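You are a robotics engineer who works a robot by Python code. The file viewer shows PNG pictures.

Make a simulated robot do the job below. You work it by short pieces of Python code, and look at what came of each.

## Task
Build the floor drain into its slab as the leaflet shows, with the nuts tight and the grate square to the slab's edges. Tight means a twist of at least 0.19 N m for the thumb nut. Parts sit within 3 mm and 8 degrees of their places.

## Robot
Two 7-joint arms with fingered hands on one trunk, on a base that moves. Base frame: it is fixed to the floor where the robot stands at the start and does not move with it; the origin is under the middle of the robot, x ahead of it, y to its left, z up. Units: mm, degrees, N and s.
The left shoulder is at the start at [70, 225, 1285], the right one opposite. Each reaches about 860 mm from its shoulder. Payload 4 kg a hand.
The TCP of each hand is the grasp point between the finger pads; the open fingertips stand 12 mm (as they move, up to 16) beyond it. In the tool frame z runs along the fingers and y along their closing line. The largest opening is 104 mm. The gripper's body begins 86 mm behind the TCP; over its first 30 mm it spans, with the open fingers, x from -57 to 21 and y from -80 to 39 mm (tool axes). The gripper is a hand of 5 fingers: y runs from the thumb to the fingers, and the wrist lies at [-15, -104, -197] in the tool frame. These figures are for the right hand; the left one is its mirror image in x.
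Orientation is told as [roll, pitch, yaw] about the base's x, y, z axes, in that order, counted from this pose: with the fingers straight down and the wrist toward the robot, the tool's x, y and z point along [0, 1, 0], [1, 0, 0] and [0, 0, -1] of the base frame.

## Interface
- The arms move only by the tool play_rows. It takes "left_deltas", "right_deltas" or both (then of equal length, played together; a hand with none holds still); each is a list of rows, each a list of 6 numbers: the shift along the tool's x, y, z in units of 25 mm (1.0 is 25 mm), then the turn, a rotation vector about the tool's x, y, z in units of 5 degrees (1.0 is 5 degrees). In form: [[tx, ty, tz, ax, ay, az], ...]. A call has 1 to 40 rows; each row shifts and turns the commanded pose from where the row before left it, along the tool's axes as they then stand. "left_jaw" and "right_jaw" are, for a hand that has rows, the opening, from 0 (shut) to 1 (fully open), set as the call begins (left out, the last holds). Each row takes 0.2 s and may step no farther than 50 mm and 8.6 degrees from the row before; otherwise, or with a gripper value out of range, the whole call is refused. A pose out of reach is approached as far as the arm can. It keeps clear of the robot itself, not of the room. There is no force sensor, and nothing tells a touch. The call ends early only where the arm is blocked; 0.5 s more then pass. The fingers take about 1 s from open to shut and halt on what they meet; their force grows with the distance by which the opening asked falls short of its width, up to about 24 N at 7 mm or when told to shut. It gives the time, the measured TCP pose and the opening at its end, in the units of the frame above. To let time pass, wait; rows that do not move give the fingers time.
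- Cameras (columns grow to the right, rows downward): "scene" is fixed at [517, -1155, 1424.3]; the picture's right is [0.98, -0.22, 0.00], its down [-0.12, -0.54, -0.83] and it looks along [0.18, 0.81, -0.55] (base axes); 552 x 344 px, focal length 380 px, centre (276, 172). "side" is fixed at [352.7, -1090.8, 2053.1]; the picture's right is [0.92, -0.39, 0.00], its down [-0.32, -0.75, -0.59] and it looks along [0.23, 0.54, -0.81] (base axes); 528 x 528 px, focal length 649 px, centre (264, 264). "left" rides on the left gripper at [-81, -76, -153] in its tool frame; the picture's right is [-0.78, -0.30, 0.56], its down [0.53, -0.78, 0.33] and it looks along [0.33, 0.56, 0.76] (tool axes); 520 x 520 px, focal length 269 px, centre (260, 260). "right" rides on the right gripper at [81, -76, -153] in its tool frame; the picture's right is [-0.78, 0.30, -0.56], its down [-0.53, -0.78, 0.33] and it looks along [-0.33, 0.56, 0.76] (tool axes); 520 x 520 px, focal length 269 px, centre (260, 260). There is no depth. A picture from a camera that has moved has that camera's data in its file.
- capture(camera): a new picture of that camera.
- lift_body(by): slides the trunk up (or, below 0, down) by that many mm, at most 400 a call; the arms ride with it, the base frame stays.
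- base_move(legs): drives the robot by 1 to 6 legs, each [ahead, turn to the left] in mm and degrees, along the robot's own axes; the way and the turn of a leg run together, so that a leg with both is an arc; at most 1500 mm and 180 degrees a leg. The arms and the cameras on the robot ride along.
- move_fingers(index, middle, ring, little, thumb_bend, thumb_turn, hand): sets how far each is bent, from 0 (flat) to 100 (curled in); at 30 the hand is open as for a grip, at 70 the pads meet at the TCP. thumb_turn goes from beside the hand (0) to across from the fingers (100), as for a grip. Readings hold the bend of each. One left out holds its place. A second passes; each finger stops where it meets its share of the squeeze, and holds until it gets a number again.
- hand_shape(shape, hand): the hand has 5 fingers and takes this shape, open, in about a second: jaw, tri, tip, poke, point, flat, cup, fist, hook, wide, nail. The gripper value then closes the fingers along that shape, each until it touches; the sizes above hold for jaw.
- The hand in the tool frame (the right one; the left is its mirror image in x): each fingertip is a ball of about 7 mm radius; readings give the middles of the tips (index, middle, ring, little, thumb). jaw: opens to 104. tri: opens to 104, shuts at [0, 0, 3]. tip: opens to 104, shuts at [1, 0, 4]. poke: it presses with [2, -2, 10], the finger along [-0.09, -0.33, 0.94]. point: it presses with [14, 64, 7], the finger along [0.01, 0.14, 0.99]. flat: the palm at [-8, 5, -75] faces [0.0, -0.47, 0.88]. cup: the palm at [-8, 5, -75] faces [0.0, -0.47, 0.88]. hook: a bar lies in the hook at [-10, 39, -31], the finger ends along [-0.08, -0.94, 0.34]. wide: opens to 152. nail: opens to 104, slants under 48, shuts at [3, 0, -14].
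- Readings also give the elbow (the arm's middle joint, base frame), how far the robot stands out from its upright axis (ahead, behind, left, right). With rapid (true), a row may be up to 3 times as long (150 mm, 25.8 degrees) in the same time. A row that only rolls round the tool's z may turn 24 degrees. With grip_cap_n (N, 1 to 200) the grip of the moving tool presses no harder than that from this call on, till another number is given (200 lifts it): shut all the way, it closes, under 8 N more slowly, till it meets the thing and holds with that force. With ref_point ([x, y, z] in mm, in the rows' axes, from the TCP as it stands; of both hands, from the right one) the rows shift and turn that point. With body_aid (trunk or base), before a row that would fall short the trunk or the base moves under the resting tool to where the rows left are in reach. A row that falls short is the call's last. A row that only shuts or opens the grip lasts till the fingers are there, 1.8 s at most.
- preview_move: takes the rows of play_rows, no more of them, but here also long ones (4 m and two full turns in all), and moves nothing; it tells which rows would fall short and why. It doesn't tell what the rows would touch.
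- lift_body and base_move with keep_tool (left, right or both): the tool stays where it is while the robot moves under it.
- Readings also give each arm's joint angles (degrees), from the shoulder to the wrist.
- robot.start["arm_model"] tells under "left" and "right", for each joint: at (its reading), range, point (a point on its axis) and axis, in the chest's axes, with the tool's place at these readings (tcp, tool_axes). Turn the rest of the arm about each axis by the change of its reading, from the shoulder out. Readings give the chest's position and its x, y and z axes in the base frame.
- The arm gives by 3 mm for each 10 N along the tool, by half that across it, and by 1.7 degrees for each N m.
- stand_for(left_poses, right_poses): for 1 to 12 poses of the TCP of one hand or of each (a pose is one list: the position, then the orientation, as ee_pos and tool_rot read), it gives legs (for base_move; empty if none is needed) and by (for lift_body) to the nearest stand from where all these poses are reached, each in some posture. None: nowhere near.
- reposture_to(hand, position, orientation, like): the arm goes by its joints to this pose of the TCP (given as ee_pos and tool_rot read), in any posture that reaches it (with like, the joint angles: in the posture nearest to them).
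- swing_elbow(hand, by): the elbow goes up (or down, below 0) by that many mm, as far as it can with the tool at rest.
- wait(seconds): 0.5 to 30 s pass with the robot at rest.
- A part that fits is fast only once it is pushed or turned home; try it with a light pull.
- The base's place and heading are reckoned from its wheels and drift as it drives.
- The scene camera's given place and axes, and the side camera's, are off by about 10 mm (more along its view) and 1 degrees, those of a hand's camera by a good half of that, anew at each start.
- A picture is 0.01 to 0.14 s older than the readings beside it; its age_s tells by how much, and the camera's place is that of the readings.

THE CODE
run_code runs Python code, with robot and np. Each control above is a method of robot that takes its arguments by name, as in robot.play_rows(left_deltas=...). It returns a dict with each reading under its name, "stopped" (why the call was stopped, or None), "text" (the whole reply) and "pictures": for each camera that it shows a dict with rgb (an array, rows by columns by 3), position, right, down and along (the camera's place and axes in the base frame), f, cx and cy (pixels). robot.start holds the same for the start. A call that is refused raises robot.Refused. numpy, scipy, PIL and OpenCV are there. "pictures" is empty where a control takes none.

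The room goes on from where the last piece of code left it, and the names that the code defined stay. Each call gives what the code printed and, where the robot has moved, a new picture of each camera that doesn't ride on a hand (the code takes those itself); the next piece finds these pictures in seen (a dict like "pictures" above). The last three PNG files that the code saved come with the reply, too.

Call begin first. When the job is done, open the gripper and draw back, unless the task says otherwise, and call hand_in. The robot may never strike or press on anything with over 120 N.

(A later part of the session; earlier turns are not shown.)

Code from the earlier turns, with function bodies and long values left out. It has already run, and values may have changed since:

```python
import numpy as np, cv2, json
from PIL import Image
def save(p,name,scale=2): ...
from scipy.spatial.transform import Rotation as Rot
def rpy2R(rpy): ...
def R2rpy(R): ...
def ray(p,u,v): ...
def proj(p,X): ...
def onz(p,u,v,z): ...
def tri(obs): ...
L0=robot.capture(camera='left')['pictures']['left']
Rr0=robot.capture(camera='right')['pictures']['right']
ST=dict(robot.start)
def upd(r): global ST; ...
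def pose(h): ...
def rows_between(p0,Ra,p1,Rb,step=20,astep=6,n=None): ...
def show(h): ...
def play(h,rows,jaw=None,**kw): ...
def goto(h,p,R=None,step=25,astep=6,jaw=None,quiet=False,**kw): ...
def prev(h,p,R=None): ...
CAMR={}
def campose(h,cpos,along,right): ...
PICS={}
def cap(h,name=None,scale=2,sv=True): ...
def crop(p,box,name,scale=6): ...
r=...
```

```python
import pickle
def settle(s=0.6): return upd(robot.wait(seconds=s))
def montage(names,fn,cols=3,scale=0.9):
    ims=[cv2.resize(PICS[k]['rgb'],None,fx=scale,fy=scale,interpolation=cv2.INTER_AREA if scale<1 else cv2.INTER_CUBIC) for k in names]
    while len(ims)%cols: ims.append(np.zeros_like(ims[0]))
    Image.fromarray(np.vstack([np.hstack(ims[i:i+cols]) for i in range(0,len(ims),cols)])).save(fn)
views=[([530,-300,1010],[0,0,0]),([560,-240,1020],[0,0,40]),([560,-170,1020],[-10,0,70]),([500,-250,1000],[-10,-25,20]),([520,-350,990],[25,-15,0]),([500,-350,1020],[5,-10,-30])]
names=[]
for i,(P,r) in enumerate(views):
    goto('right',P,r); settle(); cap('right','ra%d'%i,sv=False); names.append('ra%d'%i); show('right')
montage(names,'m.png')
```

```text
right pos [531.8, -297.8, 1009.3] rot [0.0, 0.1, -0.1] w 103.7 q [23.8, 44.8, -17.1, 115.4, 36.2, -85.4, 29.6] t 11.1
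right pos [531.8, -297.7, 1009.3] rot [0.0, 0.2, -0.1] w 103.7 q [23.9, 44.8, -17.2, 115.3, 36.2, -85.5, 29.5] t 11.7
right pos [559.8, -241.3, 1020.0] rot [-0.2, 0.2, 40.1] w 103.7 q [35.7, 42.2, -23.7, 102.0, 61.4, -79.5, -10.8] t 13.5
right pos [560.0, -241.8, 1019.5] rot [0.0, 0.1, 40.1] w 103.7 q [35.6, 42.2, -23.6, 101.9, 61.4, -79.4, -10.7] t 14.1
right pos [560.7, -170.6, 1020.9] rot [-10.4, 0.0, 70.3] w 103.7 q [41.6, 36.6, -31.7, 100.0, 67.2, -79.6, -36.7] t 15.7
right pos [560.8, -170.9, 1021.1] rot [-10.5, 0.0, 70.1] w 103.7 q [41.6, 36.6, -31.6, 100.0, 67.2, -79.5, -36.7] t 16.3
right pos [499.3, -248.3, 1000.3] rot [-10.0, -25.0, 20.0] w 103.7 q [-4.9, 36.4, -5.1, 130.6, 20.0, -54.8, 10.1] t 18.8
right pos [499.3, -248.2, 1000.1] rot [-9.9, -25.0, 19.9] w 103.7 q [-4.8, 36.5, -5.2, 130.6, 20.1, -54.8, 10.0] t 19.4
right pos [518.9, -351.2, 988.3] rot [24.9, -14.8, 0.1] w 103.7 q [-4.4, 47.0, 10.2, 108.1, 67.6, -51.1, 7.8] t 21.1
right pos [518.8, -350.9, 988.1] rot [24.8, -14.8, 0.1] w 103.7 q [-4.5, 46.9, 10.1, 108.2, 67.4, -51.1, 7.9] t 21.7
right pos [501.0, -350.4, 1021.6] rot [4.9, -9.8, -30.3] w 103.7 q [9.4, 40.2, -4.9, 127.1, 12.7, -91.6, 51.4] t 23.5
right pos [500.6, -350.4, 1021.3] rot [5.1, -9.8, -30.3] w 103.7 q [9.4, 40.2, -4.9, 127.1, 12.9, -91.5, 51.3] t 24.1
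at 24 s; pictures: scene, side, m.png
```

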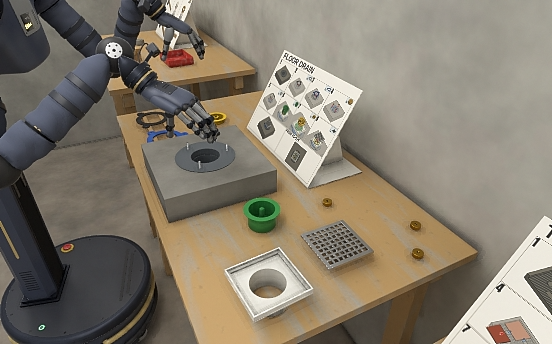

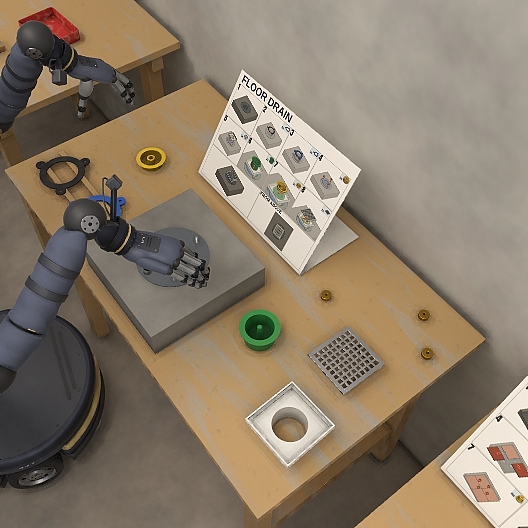

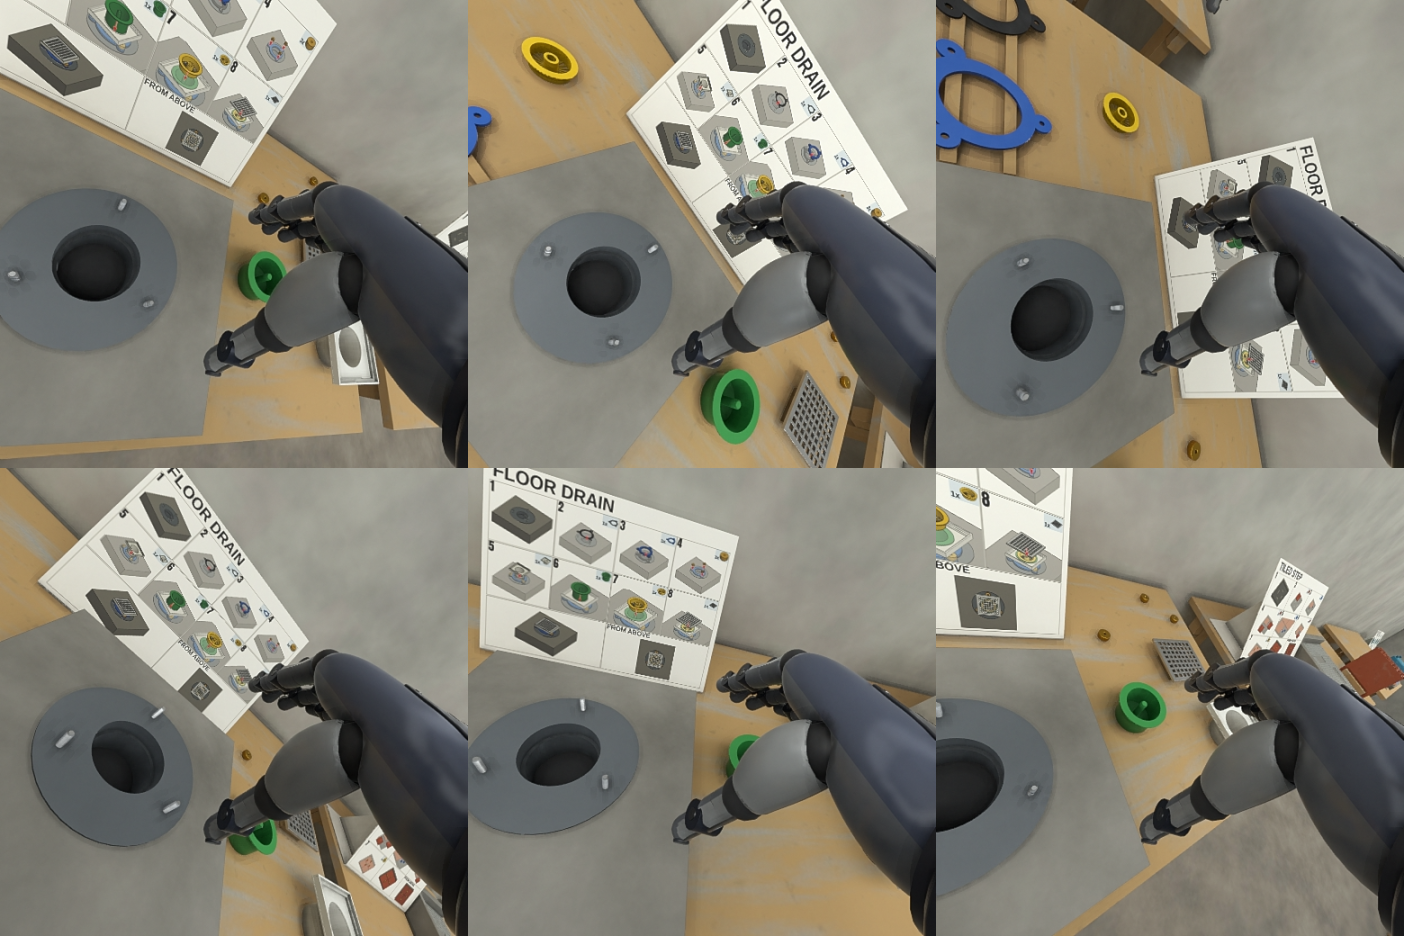

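```python
goto('right',[480,-450,1070],[0,0,0])
views=[([470,130,980],[0,0,0]),([400,190,980],[0,0,-20]),([520,30,1000],[0,0,-40]),([540,-110,1020],[0,0,-10]),([520,-170,1020],[10,0,-70]),([480,-80,1000],[10,-25,-20]),([520,-50,990],[-25,-15,0]),([480,30,1000],[-5,-10,30]),([400,60,960],[0,10,0])]
names=[]
for i,(P,r) in enumerate(views):
    goto('left',P,r,quiet=True); settle(); cap('left','la%d'%i,sv=False); names.append('la%d'%i); show('left')
montage(names,'m.png')
```

```text
right pos [480.1, -451.6, 1070.8] rot [0.2, -0.2, 0.3] w 103.7 q [5.3, 58.9, 15.8, 112.4, 58.5, -83.1, 11.2] t 25.7
left pos [469.7, 130.9, 980.6] rot [0.1, 0.1, 0.0] w 103.7 q [18.1, 17.3, -28.4, 126.3, 5.5, -101.4, 33.5] t 27.4
left pos [400.6, 192.0, 977.3] rot [-0.2, -0.4, -20.1] w 103.7 q [2.3, 34.8, -13.3, 138.9, 30.0, -88.5, 18.2] t 29.3
left pos [521.0, 30.4, 1000.1] rot [0.1, 0.0, -40.0] w 103.7 q [34.5, 13.8, -34.4, 108.3, 32.0, -89.4, 6.1] t 32.7
left pos [540.7, -109.9, 1018.9] rot [0.1, 0.3, -9.8] w 103.7 q [50.1, -5.1, -55.8, 89.1, 11.9, -96.3, 49.8] t 35.1
left pos [519.5, -170.7, 1020.5] rot [10.2, -0.1, -70.1] w 103.7 q [61.6, -0.6, -66.9, 83.9, 46.9, -70.4, 0.3] t 39.0
left pos [479.3, -81.1, 999.4] rot [9.8, -25.1, -19.8] w 103.7 q [38.2, 8.2, -73.0, 113.7, -17.4, -88.9, 54.0] t 42.0
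left pos [519.6, -50.0, 990.5] rot [-24.6, -14.9, -0.2] w 103.7 q [31.0, 17.0, -54.4, 113.5, 1.7, -70.0, 69.1] t 44.3
left pos [482.1, 31.7, 999.9] rot [-5.2, -10.1, 30.1] w 103.7 q [26.7, 1.5, -50.6, 115.0, -26.3, -114.3, 66.6] t 46.8
left pos [397.3, 58.1, 958.2] rot [-0.4, 10.2, -0.3] w 103.7 q [20.8, 13.4, -43.4, 127.3, 6.2, -113.3, 47.2] t 49.5
at 50 s; pictures: scene, side, m.png
```

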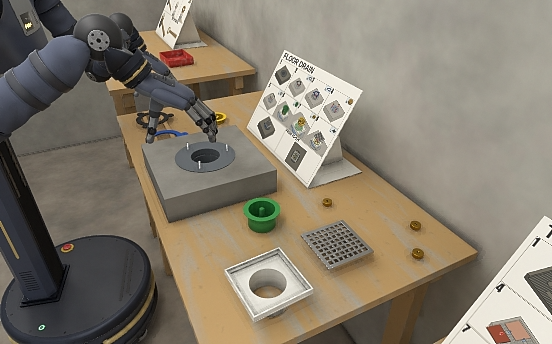

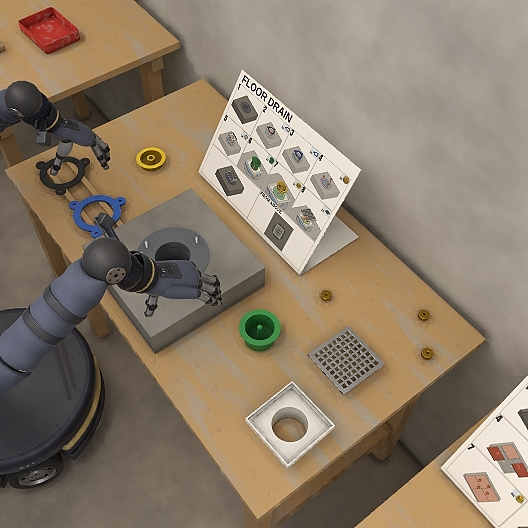

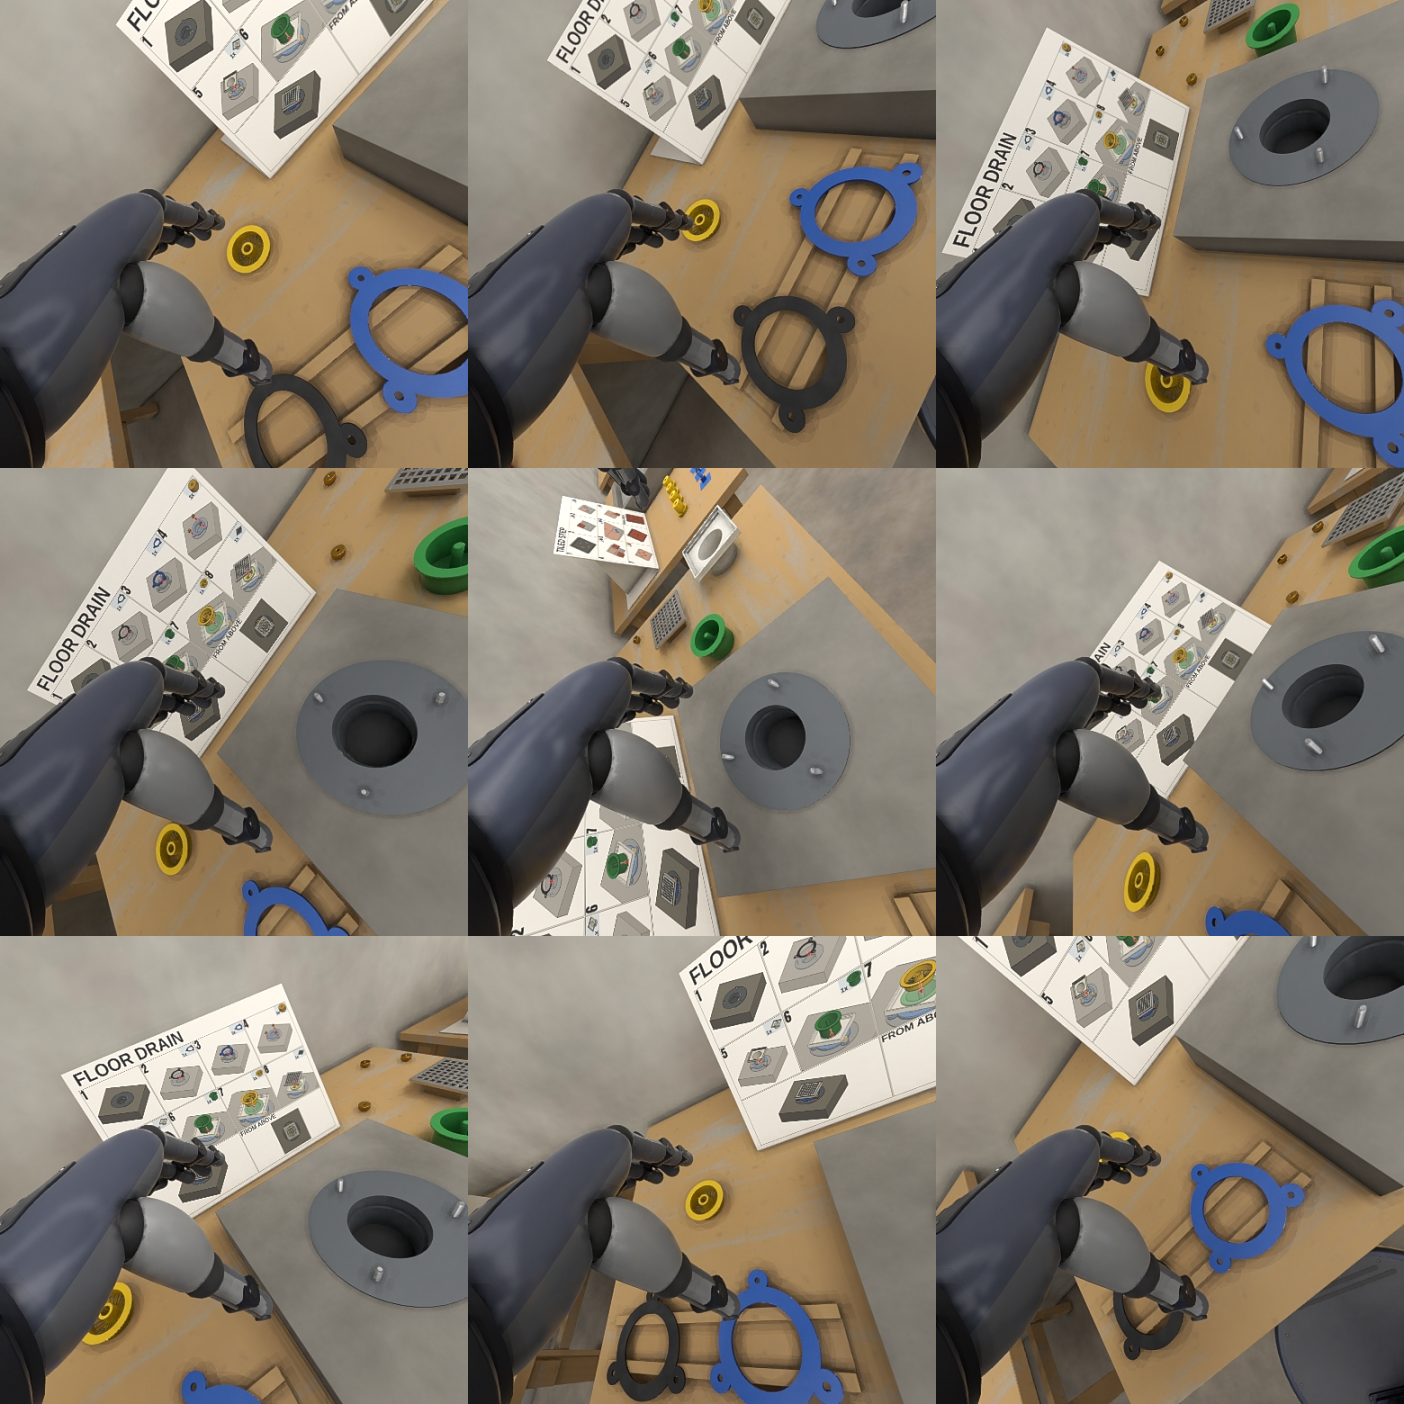

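```python
from scipy.optimize import least_squares
PICS['L0']=dict(L0,cam='left'); PICS['R0']=dict(Rr0,cam='right')
CAL={'left':np.zeros(6),'right':np.zeros(6),'side':np.zeros(6),'scene':np.zeros(6)}
def orth(M):
    U,_,Vt=np.linalg.svd(M); return U@Vt
def cal(p,c=None,extra=None):
    c=CAL[p['cam']] if c is None else c
    M=orth(np.stack([p['right'],p['down'],p['along']],1))
    pos=np.array(p['position'],float)+M@c[:3]; M=M@Rot.from_rotvec(np.radians(c[3:6])).as_matrix()
    if extra is not None:
        pos=pos+M@extra[:3]; M=M@Rot.from_rotvec(np.radians(extra[3:6])).as_matrix()
    q=dict(p); q.update(position=pos,right=M[:,0],down=M[:,1],along=M[:,2]); return q
P=PICS
BL,e=tri([(P['L0'],641/2,465/2),(P['R0'],50/2,162/2),(P['r1'],113/2,400/2),(P['r2'],61/2.5,737/2.5)]);print(BL,e)
BR,e=tri([(P['R0'],517/2,402/2),(P['r1'],562/2,594/2),(P['r3'],541/2.5,950/2.5),(P['r4'],461/2,496/2)]);print(BR,e)
TR,e=tri([(P['R0'],706/2,116/2),(P['r1'],740/2,310/2),(P['r2'],1069/2.5,417/2.5),(P['r3'],753/2.5,291/2.5),(P['r4'],703/2,132/2)]);print(TR,e)
TL,e=tri([(P['L0'],359/2,193/2),(P['r2'],204/2.5,108/2.5)]);print(TL,e)
def sample(p,X,gray=True):
    uv=proj(p,X.reshape(-1,3)).reshape(X.shape[:-1]+(2,)).astype(np.float32)-0.5
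    im=p['rgb'] if not gray else cv2.cvtColor(p['rgb'],cv2.COLOR_RGB2GRAY)
    return cv2.remap(im,uv[...,0],uv[...,1],cv2.INTER_CUBIC,borderValue=0)
def leafgrid(O,U,V,W=440,H=310):
    a,b=np.meshgrid(np.arange(W)-10.,np.arange(H)-10.); return O+a[...,None]*U+b[...,None]*V
U=(BR-BL); print(np.linalg.norm(U)); U/=np.linalg.norm(U); V=BR-TR; V-=U*(V@U); print(np.linalg.norm(V)); Hh=np.linalg.norm(V); V/=Hh; O=BL-V*Hh
G=leafgrid(O,U,V)
keys=[k for k in PICS]
ims=[sample(cal(PICS[k]),G) for k in keys]
while len(ims)%4: ims.append(ims[0]*0)
Image.fromarray(np.vstack([np.hstack(ims[i:i+4]) for i in range(0,len(ims),4)])).resize((1320,int(310*len(ims)/4*0.75))).save('m.png'); print(keys)
```

```text
[699.4  89.1 801.2] [4.11, 4.42, 1.85, 1.01]
[ 803.5 -324.7  809.5] [1.38, 0.57, 2.12, 0.22]
[ 948.1 -290.1 1072.8] [1.41, 0.72, 2.16, 1.29, 2.05]
[ 848.6  131.5 1066.8] [5.4, 5.8]
426.81495774155985
302.3056700908911
['r1', 'r2', 'r3', 'r4', 'ra0', 'ra1', 'ra2', 'ra3', 'ra4', 'ra5', 'la0', 'la1', 'la2', 'la3', 'la4', 'la5', 'la6', 'la7', 'la8', 'L0', 'R0']
at 50 s; pictures: m.png
```

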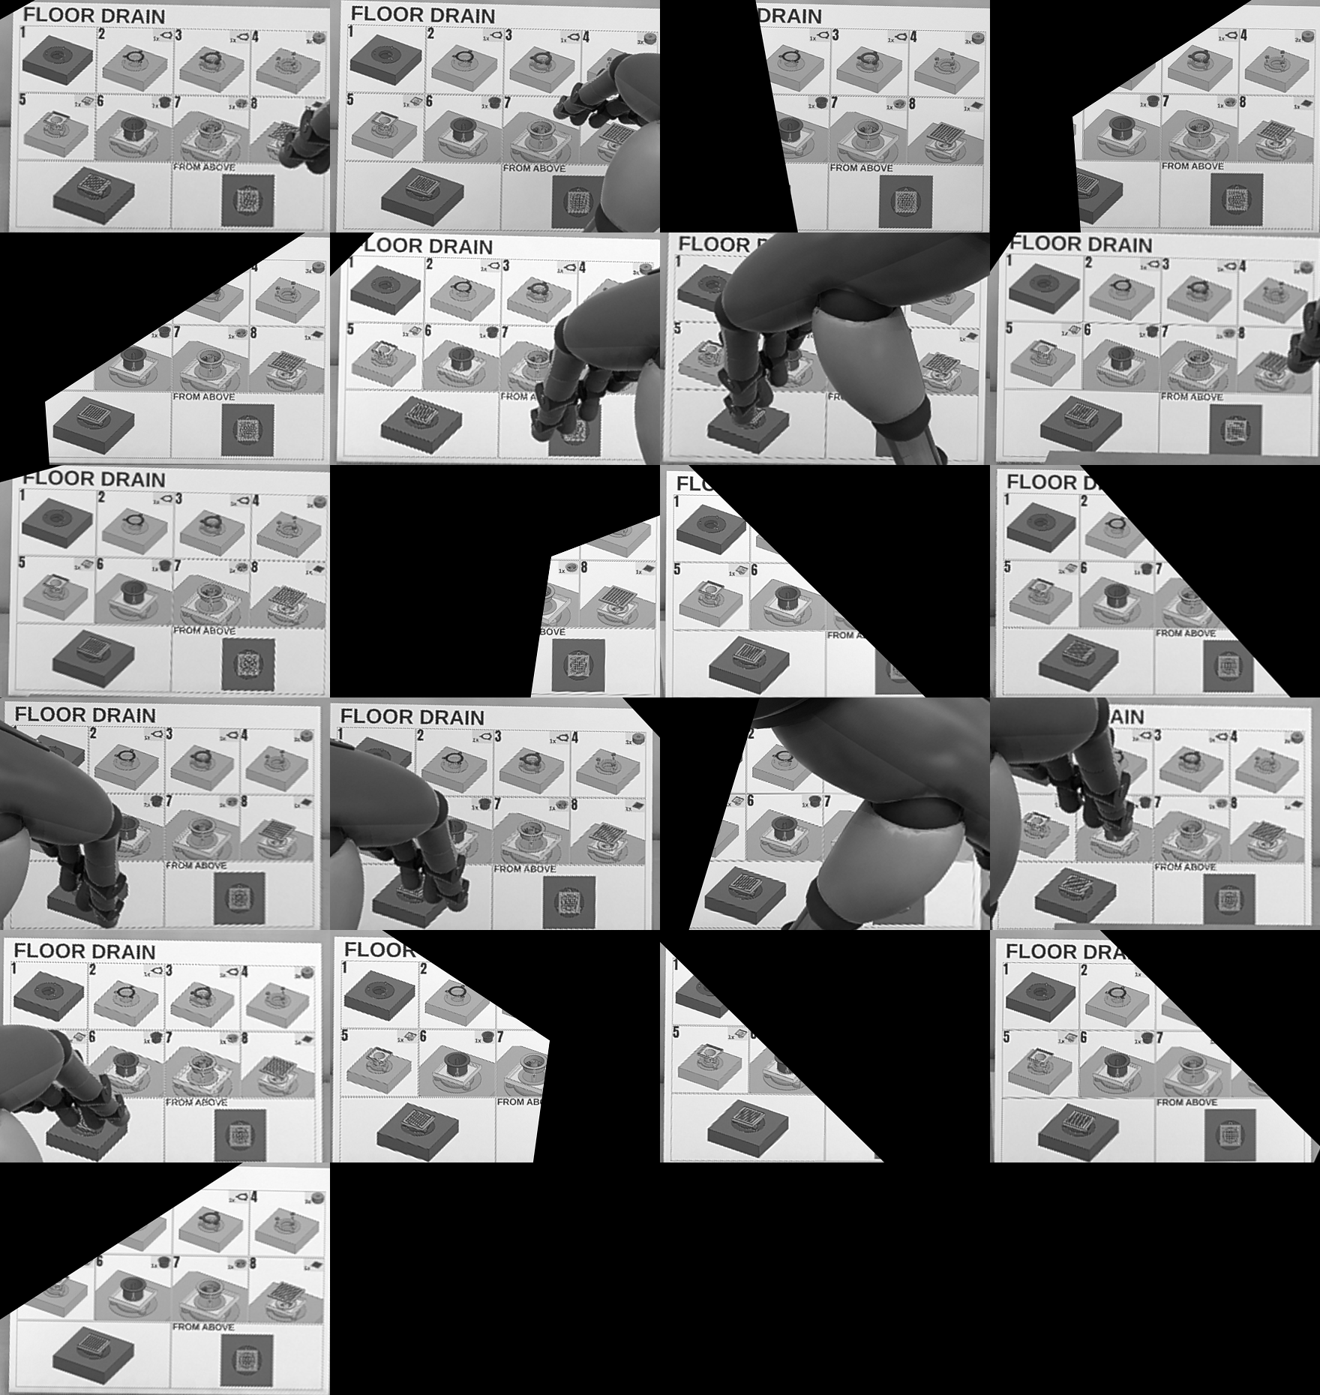

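```python
import time
from scipy.sparse import lil_matrix
def subpix(res):
    _,mx,_,(x,y)=cv2.minMaxLoc(res)
    if x in(0,res.shape[1]-1) or y in(0,res.shape[0]-1): return None,0
    dx=0.5*(res[y,x-1]-res[y,x+1])/(res[y,x-1]-2*mx+res[y,x+1]); dy=0.5*(res[y-1,x]-res[y+1,x])/(res[y-1,x]-2*mx+res[y+1,x])
    return np.array([x+dx,y+dy]),mx
def match_leaf(ref,pts,p,O,U,V,S,w=13,thr=0.88):
    G=leafgrid(O,U,V); im=cv2.GaussianBlur(sample(p,G),(0,0),1.2); out=[]
    imp=cv2.copyMakeBorder(im,60,60,60,60,cv2.BORDER_CONSTANT,value=0)
    for j,(x,y) in enumerate(pts):
        t=ref[y-w:y+w+1,x-w:x+w+1]; s=imp[60+y-w-S:60+y+w+S+1,60+x-w-S:60+x+w+S+1]
        q,sc=subpix(cv2.matchTemplate(s,t,cv2.TM_CCOEFF_NORMED))
        if sc>thr:
            xx,yy=x+q[0]-S,y+q[1]-S
            if imp[60+int(yy)-w:60+int(yy)+w+1,60+int(xx)-w:60+int(xx)+w+1].min()<3: continue
            out.append((j,proj(p,O+(xx-10)*U+(yy-10)*V)))
    return out
EX={k:np.zeros(6) for k in keys}
def run_ba(S,refkey='ra4'):
    global O,U,V,ref,pts,AB
    G=leafgrid(O,U,V); ref=cv2.GaussianBlur(sample(cal(PICS[refkey],extra=EX[refkey]),G),(0,0),1.2)
    mask=np.zeros_like(ref); mask[18:292,22:418]=255
    pts=cv2.goodFeaturesToTrack(ref,70,0.05,18,mask=mask,blockSize=9).reshape(-1,2).astype(int)
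    obs={k:match_leaf(ref,pts,cal(PICS[k],extra=EX[k]),O,U,V,S) for k in keys}
    obs={k:(np.array([o[0] for o in v]),np.array([o[1] for o in v])) for k,v in obs.items() if len(v)>3}
    ks=list(obs); N=np.cross(U,V); B=np.stack([U,V,N],1); npt=len(pts)
    def unpack(x):
        B2=B@Rot.from_rotvec([x[13]/100,x[14]/100,0]).as_matrix(); ab=x[15:15+2*npt].reshape(-1,2)
        return O+N*x[12],B2,ab,x[15+2*npt:].reshape(-1,6)
    def f(x,det=False):
        O2,B2,ab,ex=unpack(x); X=O2+ab@B2[:,:2].T; r=[];d={}
        for i,k in enumerate(ks):
            p=PICS[k]; c=x[:6] if p['cam']=='left' else x[6:12]
            e=(proj(cal(p,c,ex[i]),X[obs[k][0]])-obs[k][1]); d[k]=e; r.append(e.ravel()/0.3)
            s=3 if k in('r1','r2','r3') else 1
            r.append(ex[i]/np.array([.5,.5,.5,.1,.1,.1])/s)
        r.append(x[:12]/np.array([6,6,6,.7,.7,.7]*2)); r.append((ab-(pts-10)).ravel()/30)
        return d if det else np.concatenate(r)
    x0=np.concatenate([CAL['left'],CAL['right'],np.zeros(3),(pts-10.).ravel(),np.concatenate([EX[k] for k in ks])])
    s=least_squares(f,x0,loss='soft_l1',max_nfev=25)
    O,B2,AB,ex=unpack(s.x); U,V=B2[:,0],B2[:,1]; CAL['left']=s.x[:6].copy(); CAL['right']=s.x[6:12].copy()
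    d=f(s.x,True)
    for i,k in enumerate(ks): EX[k]=ex[i].copy()
    C=np.linalg.inv(s.jac.T@s.jac); sd=np.sqrt(np.diag(C))
    print('L',np.round(CAL['left'],2).tolist(),'R',np.round(CAL['right'],2).tolist(),'sd',np.round(sd[:12],2).tolist())
    return ks,d
t=time.time(); ks,d=run_ba(18); ks,d=run_ba(4); print(time.time()-t)
for k in ks: print(k,len(d[k]),round(float(np.median(np.linalg.norm(d[k],axis=1))),2),np.round(EX[k],2).tolist())
print(O,np.round(U,3).tolist(),np.round(V,3).tolist())
```

```text
L [0.67, -1.72, 3.73, 0.43, 0.42, 0.38] R [-7.76, 1.88, 1.97, -0.23, -0.1, -0.47] sd [0.7, 0.65, 0.85, 0.08, 0.09, 0.09, 0.72, 0.66, 0.89, 0.09, 0.09, 0.1]
L [0.87, -1.64, 3.87, 0.42, 0.4, 0.35] R [-7.69, 1.76, 2.06, -0.23, -0.13, -0.51] sd [0.67, 0.64, 0.83, 0.08, 0.09, 0.09, 0.7, 0.66, 0.87, 0.09, 0.09, 0.1]
17.68468451499939
r1 62 0.04 [-0.09, -0.29, -0.35, 0.12, 0.03, 0.02]
r2 56 0.04 [-0.43, -0.36, 0.94, -0.05, -0.01, -0.02]
r3 46 0.03 [0.26, -0.49, -0.03, -0.03, -0.1, 0.07]
r4 39 0.05 [0.22, -0.05, 0.21, 0.0, 0.02, -0.01]
ra0 33 0.05 [-0.08, 0.49, -0.31, -0.05, -0.05, 0.01]
ra1 46 0.03 [-0.23, 0.12, -0.49, 0.01, -0.02, -0.02]
ra2 16 0.06 [-0.14, -0.09, 0.37, 0.0, -0.15, -0.08]
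ra3 61 0.04 [0.33, -0.1, -0.11, 0.03, 0.07, 0.09]
ra4 68 0.03 [-0.27, -0.05, 0.26, -0.01, 0.01, -0.02]
ra5 14 0.03 [0.01, -0.11, -0.15, 0.05, -0.02, 0.02]
la0 18 0.05 [-0.04, -0.0, -0.36, 0.04, -0.05, 0.06]
la1 34 0.04 [0.08, -0.03, 0.09, 0.02, 0.09, 0.0]
la2 53 0.04 [0.23, 0.03, 0.27, -0.04, 0.09, 0.02]
la3 52 0.04 [-0.33, -0.36, 0.82, 0.04, -0.04, -0.07]
la4 14 0.11 [-0.06, 0.04, -0.06, -0.02, -0.01, 0.02]
la5 48 0.03 [0.08, 0.22, -0.23, -0.04, 0.04, -0.03]
la6 59 0.04 [0.06, 0.27, 0.02, -0.07, -0.02, 0.0]
la7 28 0.05 [0.34, -0.08, 0.12, 0.01, 0.04, 0.02]
la8 11 0.03 [-0.08, 0.11, 0.03, -0.03, -0.02, -0.02]
L0 43 0.05 [-0.29, -0.26, -0.44, 0.16, -0.09, 0.0]
R0 43 0.03 [0.19, 0.07, 0.12, -0.04, 0.12, 0.01]
[ 835.   128.6 1068.6] [0.26, -0.966, 0.01] [-0.48, -0.138, -0.866]
at 50 s; pictures: none, as the robot has not moved
```

```python
def CP(k): return cal(PICS[k],extra=EX.get(k))
FL,e=tri([(CP('L0'),775/2,390/2),(CP('R0'),150/2,235/2),(CP('r1'),176/2,460/2),(CP('r2'),81/2.5,833/2.5)]);print(FL,e)
FR,e=tri([(CP('R0'),525/2,424/2),(CP('r1'),565/2,629/2),(CP('r2'),882/2.5,1080/2.5),(CP('r3'),410/2.5,1070/2.5),(CP('r4'),452/2,551/2)]);print(FR,e)
for o in ([('R0',349,417),('r1',349,643),('r4',141,607)],[('R0',203,518),('r1',145,792)],[('R0',397,578),('r1',386,861),('r4',197,880)]):
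    print(tri([(CP(k),u/2,v/2) for k,u,v in o]))
def ortho(p,c,z,half=100,res=0.25):
    # image up = +x, image right = -y
    n=int(2*half/res); a=(np.arange(n)+0.5)*res-half
    yy,xx=np.meshgrid(c[1]-a,c[0]-a); X=np.stack([xx,yy,np.full_like(xx,z)],-1)
    im=sample(p,X,gray=False); im[((X-p['position'])@p['along'])<1]=0
    return np.ascontiguousarray(im)
def o2px(c,half,res,X): return ((c[1]-X[1]+half)/res-0.5,(c[0]-X[0]+half)/res-0.5)
def px2o(c,half,res,u,v): return np.array([c[0]+half-v*res,c[1]+half-u*res])
def tile(ims,fn,cols=3):
    ims=list(ims)
    while len(ims)%cols: ims.append(ims[0]*0)
    Image.fromarray(np.vstack([np.hstack(ims[i:i+cols]) for i in range(0,len(ims),cols)])).save(fn)
tile([ortho(CP(k),(520,-210),880,110,0.5) for k in ['r1','ra0','ra1','ra2','ra3','ra4','la3','la4','la6']],'m.png')
```

```text
[636.9 -23.  873. ] [0.81, 0.06, 0.95, 1.11]
[ 710.2 -313.3  873.9] [0.25, 0.46, 0.52, 0.67, 0.73]
(array([ 591.2, -188. ,  896. ]), [0.37, 0.34, 0.67])
(array([ 482.4, -157. ,  894.1]), [0.31, 0.36])
(array([ 509.7, -268. ,  895.5]), [0.23, 0.29, 0.18])
at 50 s; pictures: m.png
```

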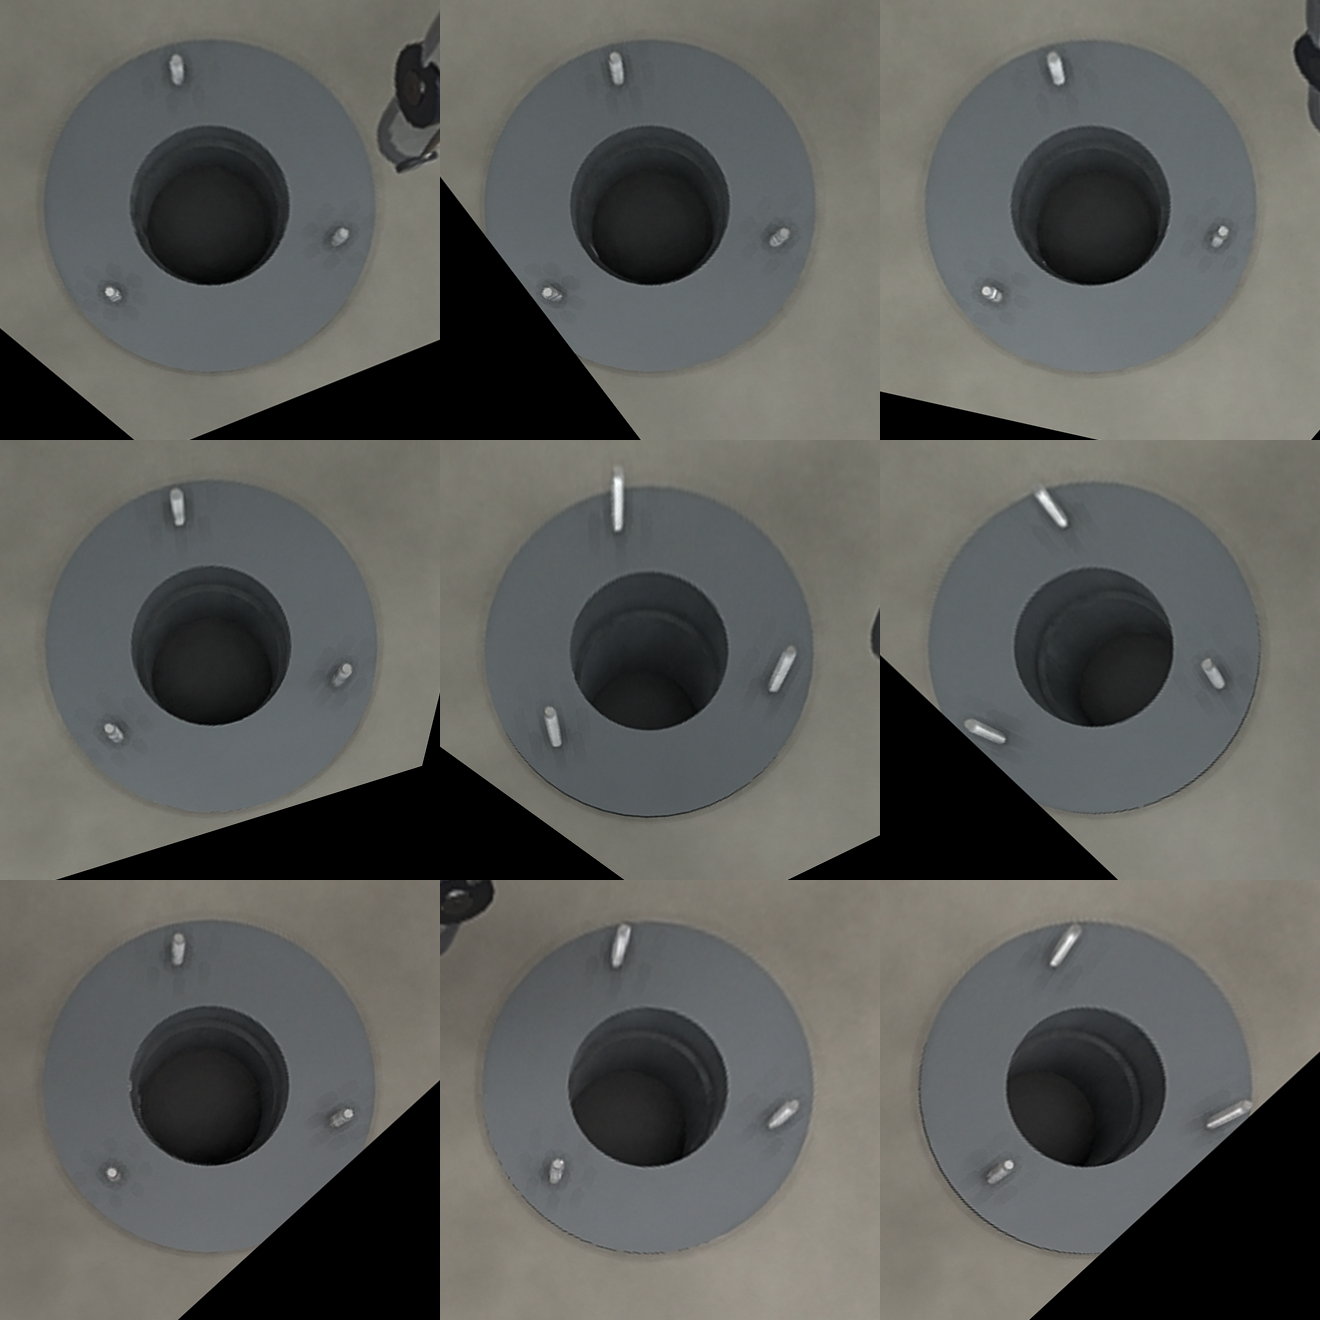

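```python
from scipy.ndimage import map_coordinates, gaussian_filter1d
def chan(p,w=(1/3,1/3,1/3)): return p['rgb'].astype(np.float32)@np.array(w,np.float32)
def edge_pts(p,X,Nn,S=4,w=(1/3,1/3,1/3),sign=1,thr=3,img=None):
    # X points, Nn outward 3D normals; find edge along the projected normal. returns idx, uv
    im=chan(p,w) if img is None else img
    uv=proj(p,X); T=np.cross(np.array([0,0,1.]) if 'axis' not in p else p['axis'],Nn)
    t=proj(p,X+T*0.5)-uv; t/=np.linalg.norm(t,axis=1)[:,None]; n=np.stack([t[:,1],-t[:,0]],1)
    n*=np.sign(((proj(p,X+Nn*0.5)-uv)*n).sum(1))[:,None]
    s=np.arange(-S-1,S+1.01,0.25); prof=0
    for o in(-1,0,1):
        Q=uv[:,None,:]+s[None,:,None]*n[:,None,:]+o*t[:,None,:]-0.5
        prof=prof+map_coordinates(im,[Q[...,1],Q[...,0]],order=1,mode='nearest')/3
    g=gaussian_filter1d(prof,2.5,axis=1,order=1)*4
    g=np.abs(g) if sign==0 else g*sign
    g2=g[:,4:-4]; i=g2.argmax(1)+4; r=np.arange(len(X))
    den=g[r,i-1]-2*g[r,i]+g[r,i+1]; off=np.where(den<0,0.5*(g[r,i-1]-g[r,i+1])/np.minimum(den,-1e-6),0)
    ss=s[i]+np.clip(off,-1,1)*0.25
    H_,W_=im.shape
    ok=(g[r,i]>thr)&(i>4)&(i<len(s)-5)&(uv[:,0]>S+2)&(uv[:,0]<W_-S-2)&(uv[:,1]>S+2)&(uv[:,1]<H_-S-2)&((X-p['position'])@p['along']>20)
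    return np.where(ok)[0],(uv+ss[:,None]*n)[ok],n[ok]
def circ(c,r,n=72,a0=0,a1=360):
    a=np.radians(np.linspace(a0,a1,n,endpoint=False)); N=np.stack([np.cos(a),np.sin(a),0*a],1); return np.array(c)+r*N,N
fk=['R0','r1','r4','ra0','ra1','ra2','ra3','ra4','ra5','la1','la2','la3','la4','la5','la6','la8']
x=np.array([527.5,-204.5,876,40.5,84.])
for it in range(3):
    E=[]
    for k in fk:
        p=CP(k)
        for ri,w,sg in((3,(1/3,1/3,1/3),1),(4,(1,0,-1),1)):
            X,N=circ(x[:3],x[ri]); i,uv,n=edge_pts(p,X,N,S=3,w=w,sign=sg,thr=2)
            if ri==4:
                far=((X[i]-p['position'])*N[i]).sum(1)>-20; i,uv,n=i[far],uv[far],n[far]
            E.append((k,ri,N[i],uv,n))
    def f(x): return np.concatenate([((proj(CP(k),x[:3]+x[ri]*N)-uv)*n).sum(1) for k,ri,N,uv,n in E])
    s=least_squares(f,x,loss='cauchy',f_scale=0.3); x=s.x; print(np.round(x,2).tolist(),np.median(np.abs(s.fun)),len(s.fun))
FLG=x.copy(); EFL=E
for k in fk:
    Ek=[e for e in E if e[0]==k]
    g=lambda d: np.concatenate([((proj(CP(k),x[:3]+[d[0],d[1],0]+x[ri]*N)-uv)*n).sum(1) for k,ri,N,uv,n in Ek])
    s=least_squares(g,[0,0],loss='cauchy',f_scale=0.3); print(k,np.round(s.x,2).tolist(),len(s.fun),round(np.median(np.abs(s.fun)),2))
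```

```text
[528.04, -205.0, 876.46, 40.33, 83.93] 0.13454551765795908 1750
[528.04, -205.0, 876.46, 40.34, 83.94] 0.12983190705986256 1753
[528.04, -205.0, 876.46, 40.34, 83.94] 0.12990362898015814 1753
R0 [-0.03, 0.16] 125 0.06
r1 [0.07, 0.11] 144 0.08
r4 [-0.11, 0.33] 88 0.07
ra0 [0.11, 0.09] 132 0.06
ra1 [0.12, -0.11] 144 0.06
ra2 [0.27, -0.58] 144 0.12
ra3 [-0.42, 0.16] 120 0.11
ra4 [0.02, -0.06] 111 0.04
ra5 [-0.06, -0.19] 76 0.07
la1 [-0.05, -0.29] 30 0.06
la2 [-0.19, -0.12] 118 0.06
la3 [-0.14, 0.05] 132 0.08
la4 [0.07, 0.15] 126 0.07
la5 [0.22, -0.11] 112 0.07
la6 [-0.05, -0.02] 106 0.08
la8 [-0.36, 0.26] 45 0.05
at 50 s; pictures: none, as the robot has not moved
```

```python
FC=np.array([528.04,-205.0,876.46])
st=np.array([[591.2,-188,896],[482.4,-157,896],[509.7,-268,896]])
ims=[]
for s_ in st:
    for k in ['r1','r4','ra1','ra2','ra3','la3','la4','la6']:
        im=ortho(CP(k),s_,896,8,0.1); cv2.drawMarker(im,(80,80),(255,0,0),cv2.MARKER_CROSS,10); ims.append(im)
tile(ims,'m.png',8)
print([(np.round(np.linalg.norm(s_[:2]-FC[:2]),1),np.round(np.degrees(np.arctan2(*(s_-FC)[1::-1])),1)) for s_ in st])
print(tri([(CP('L0'),830/2,685/2),(CP('la0'),360/.9,277/.9),(CP('la1'),(799-468)/.9,197/.9),(CP('la8'),(1200-936)/.9,(1173-936)/.9)]))
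print(tri([(CP('L0'),816/2,990/2),(CP('la0'),350/.9,440/.9),(CP('la1'),(843-468)/.9,319/.9)]))
tile([ortho(CP(k),(390,130),815,200,0.6) for k in ['L0','la1','la7','la8']],'m2.png',2)
```

```text
[(np.float64(65.4), np.float64(15.1)), (np.float64(66.2), np.float64(133.6)), (np.float64(65.6), np.float64(-106.2))]
(array([470.2,  53.9, 817.6]), [0.48, 1.17, 0.31, 0.32])
(array([338.3, 146.5, 816.9]), [1.78, 2.39, 3.52])
at 50 s; pictures: m.png, m2.png
```

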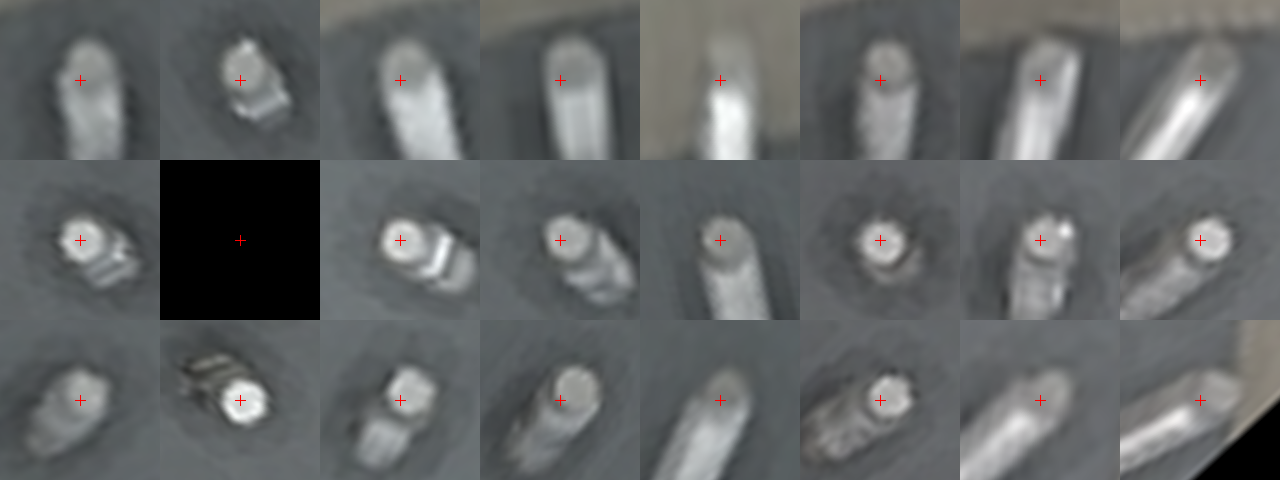

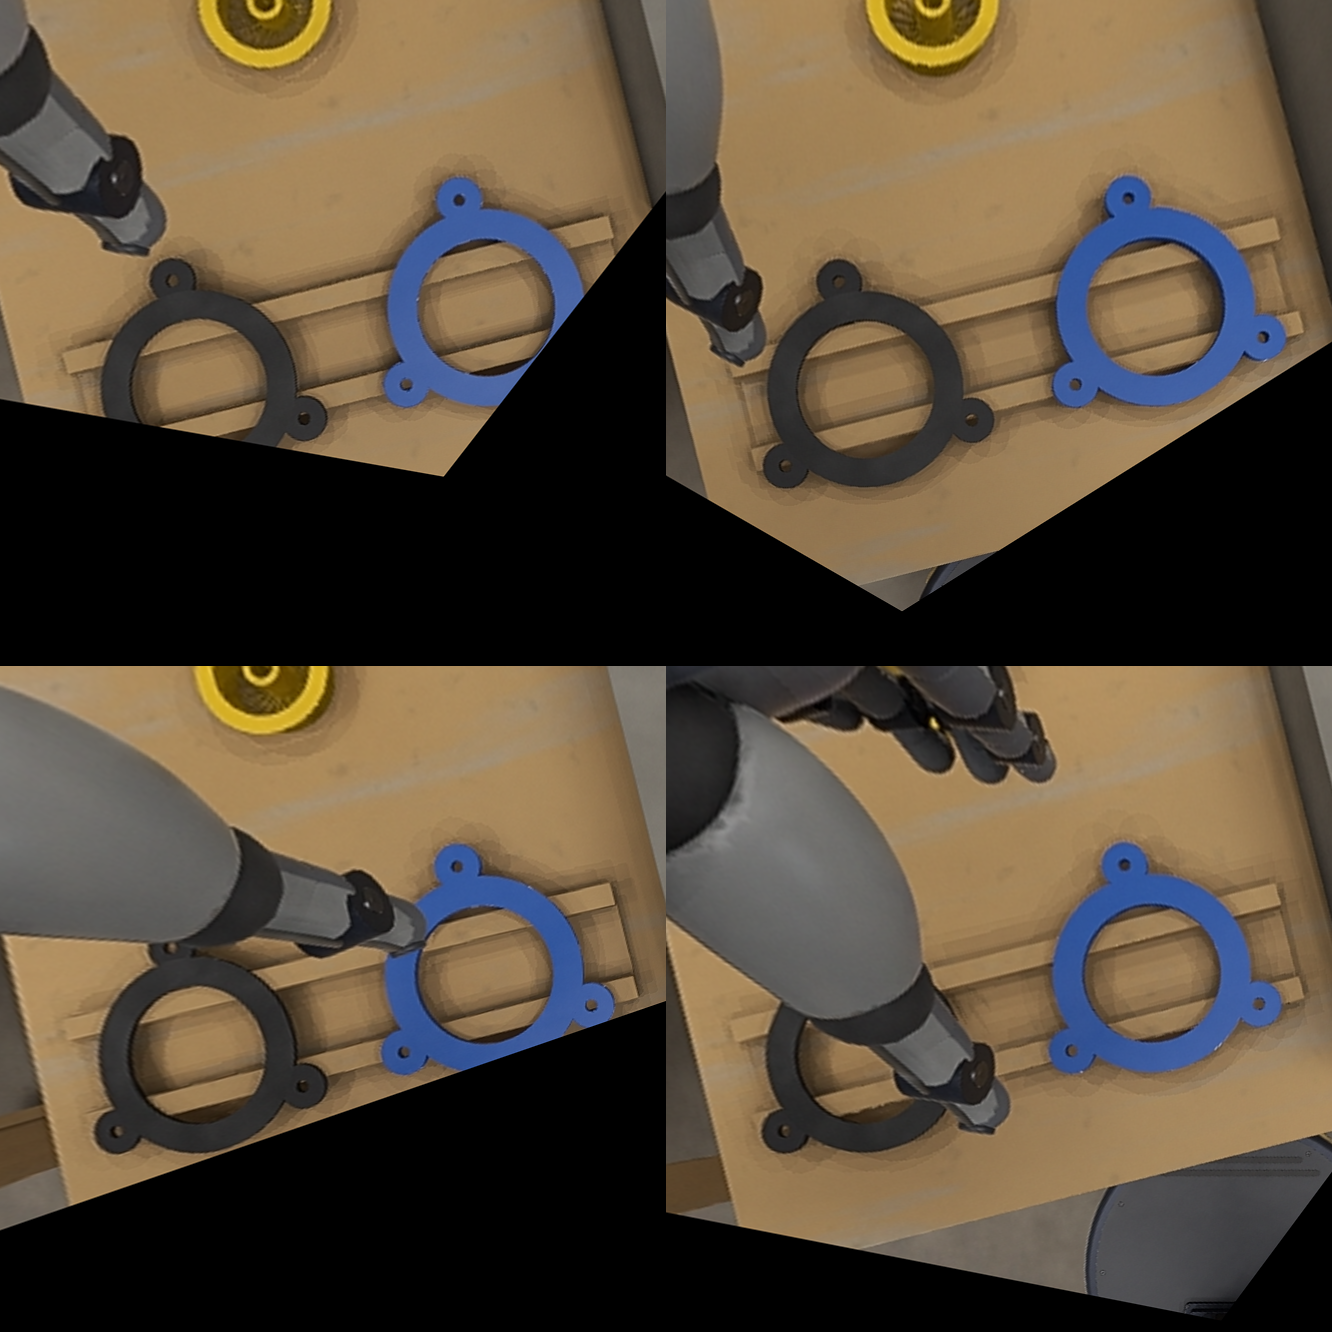

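```python
def ring_model(x,n=72):
    # x: cx,cy,z,ang,ri,ro,rb,rh,re
    out=[]
    X,N=circ(x[:3],x[4],n); out.append((X,-N,'in'))
    a=np.linspace(0,360,n,endpoint=False); keep=np.abs(((a+60)%120)-60)>17
    X,N=circ(x[:3],x[5],n,x[3],x[3]+360); out.append((X[keep],N[keep],'out'))
    for j in range(3):
        an=x[3]+120*j; c=np.array(x[:3])+x[6]*np.array([np.cos(np.radians(an)),np.sin(np.radians(an)),0])
        X,N=circ(c,x[8],12,an-100,an+118); out.append((X,N,'ear'))
    return np.vstack([o[0] for o in out]),np.vstack([o[1] for o in out]),np.concatenate([[o[2]]*len(o[0]) for o in out])
def fit_ring(x,ps,w,sign,free,Ss=(5,3,2,2),thr=4):
    x=np.array(x,float)
    for S in Ss:
        E=[]
        for p in ps:
            X,N,_=ring_model(x); i,uv,n=edge_pts(p,X,N,S=S,w=w,sign=sign,thr=thr)
            far=((X[i]-p['position'])*N[i]).sum(1)>0; E.append((p,i[far],uv[far],n[far]))
        def f(y):
            xx=x.copy(); xx[free]=y; X,N,_=ring_model(xx)
            return np.concatenate([((proj(p,X[i])-uv)*n).sum(1) for p,i,uv,n in E])
        s=least_squares(f,x[free],loss='cauchy',f_scale=0.3); x[free]=s.x
    print(np.round(x,2).tolist(),'res',round(np.median(np.abs(s.fun)),2),len(s.fun)); return x
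ps=[CP(k) for k in ['L0','la0','la1','la2','la7','la8','ra2']]
fr=[0,1,2,3,4,5,8]
BLUE=fit_ring([405,34,818,14,41,58.5,66.1,4,13.5],ps,(1,0,-1),1,fr)
GAS=fit_ring([357,210,815,14,41,58.5,66.1,4,13.5],ps,(1,0,0),1,fr)
goto('left',[430,100,960],[0,0,0])
upd(robot.hand_shape(shape='wide',hand='left'))
for j in (1,0.9,0.8,0.75,0.7):
    play('left',[[0]*6]*3,jaw=j); print(j,ST['left_grip_width'],ST['left_bend'],ST['left_fingertips'])
cap('left','w1')
```

```text
[404.98, 37.88, 818.74, 14.05, 40.91, 58.72, 66.1, 4.0, 13.5] res 0.16 471
[356.67, 210.27, 817.16, 13.86, 41.4, 58.23, 66.1, 4.0, 12.95] res 0.18 319
left pos [431.7, 99.9, 962.7] rot [0.1, 0.2, 0.1] w 103.7 q [18.5, 21.6, -40.6, 130.0, 3.5, -102.3, 45.6] t 50.5
1 151.0 [14.0, 16.0, 13.0, 0.0, 0.0, 100.0] [[-6.5, 82.4, -14.0], [11.4, 81.8, -12.2], [28.0, 83.9, -16.5], [45.9, 78.2, -38.3], [-0.4, -82.9, -14.9]]
0.9 136.8 [20.0, 21.0, 19.0, 10.0, 0.0, 100.0] [[-5.7, 74.4, -7.6], [10.3, 75.8, -7.5], [28.1, 75.8, -10.4], [43.6, 71.8, -31.5], [0.3, -76.4, -8.7]]
0.8 123.1 [26.0, 25.0, 24.0, 19.0, 0.0, 99.0] [[-6.5, 67.0, -2.0], [11.5, 67.9, -1.5], [27.0, 68.2, -4.9], [42.8, 66.8, -24.7], [-0.3, -68.0, -3.6]]
0.75 113.4 [29.0, 28.0, 27.0, 24.0, 38.0, 97.0] [[-5.0, 62.7, 0.7], [11.2, 64.1, 1.1], [27.5, 65.1, -1.6], [42.4, 59.9, -21.6], [-0.2, -64.0, -1.5]]
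0.7 107.0 [29.0, 29.0, 29.0, 30.0, 36.0, 97.0] [[-6.5, 59.3, 2.1], [11.5, 61.7, 3.3], [26.5, 60.9, 0.8], [43.2, 57.1, -19.1], [-0.2, -60.7, 1.7]]
at 58 s; pictures: scene, side, w1.png
```

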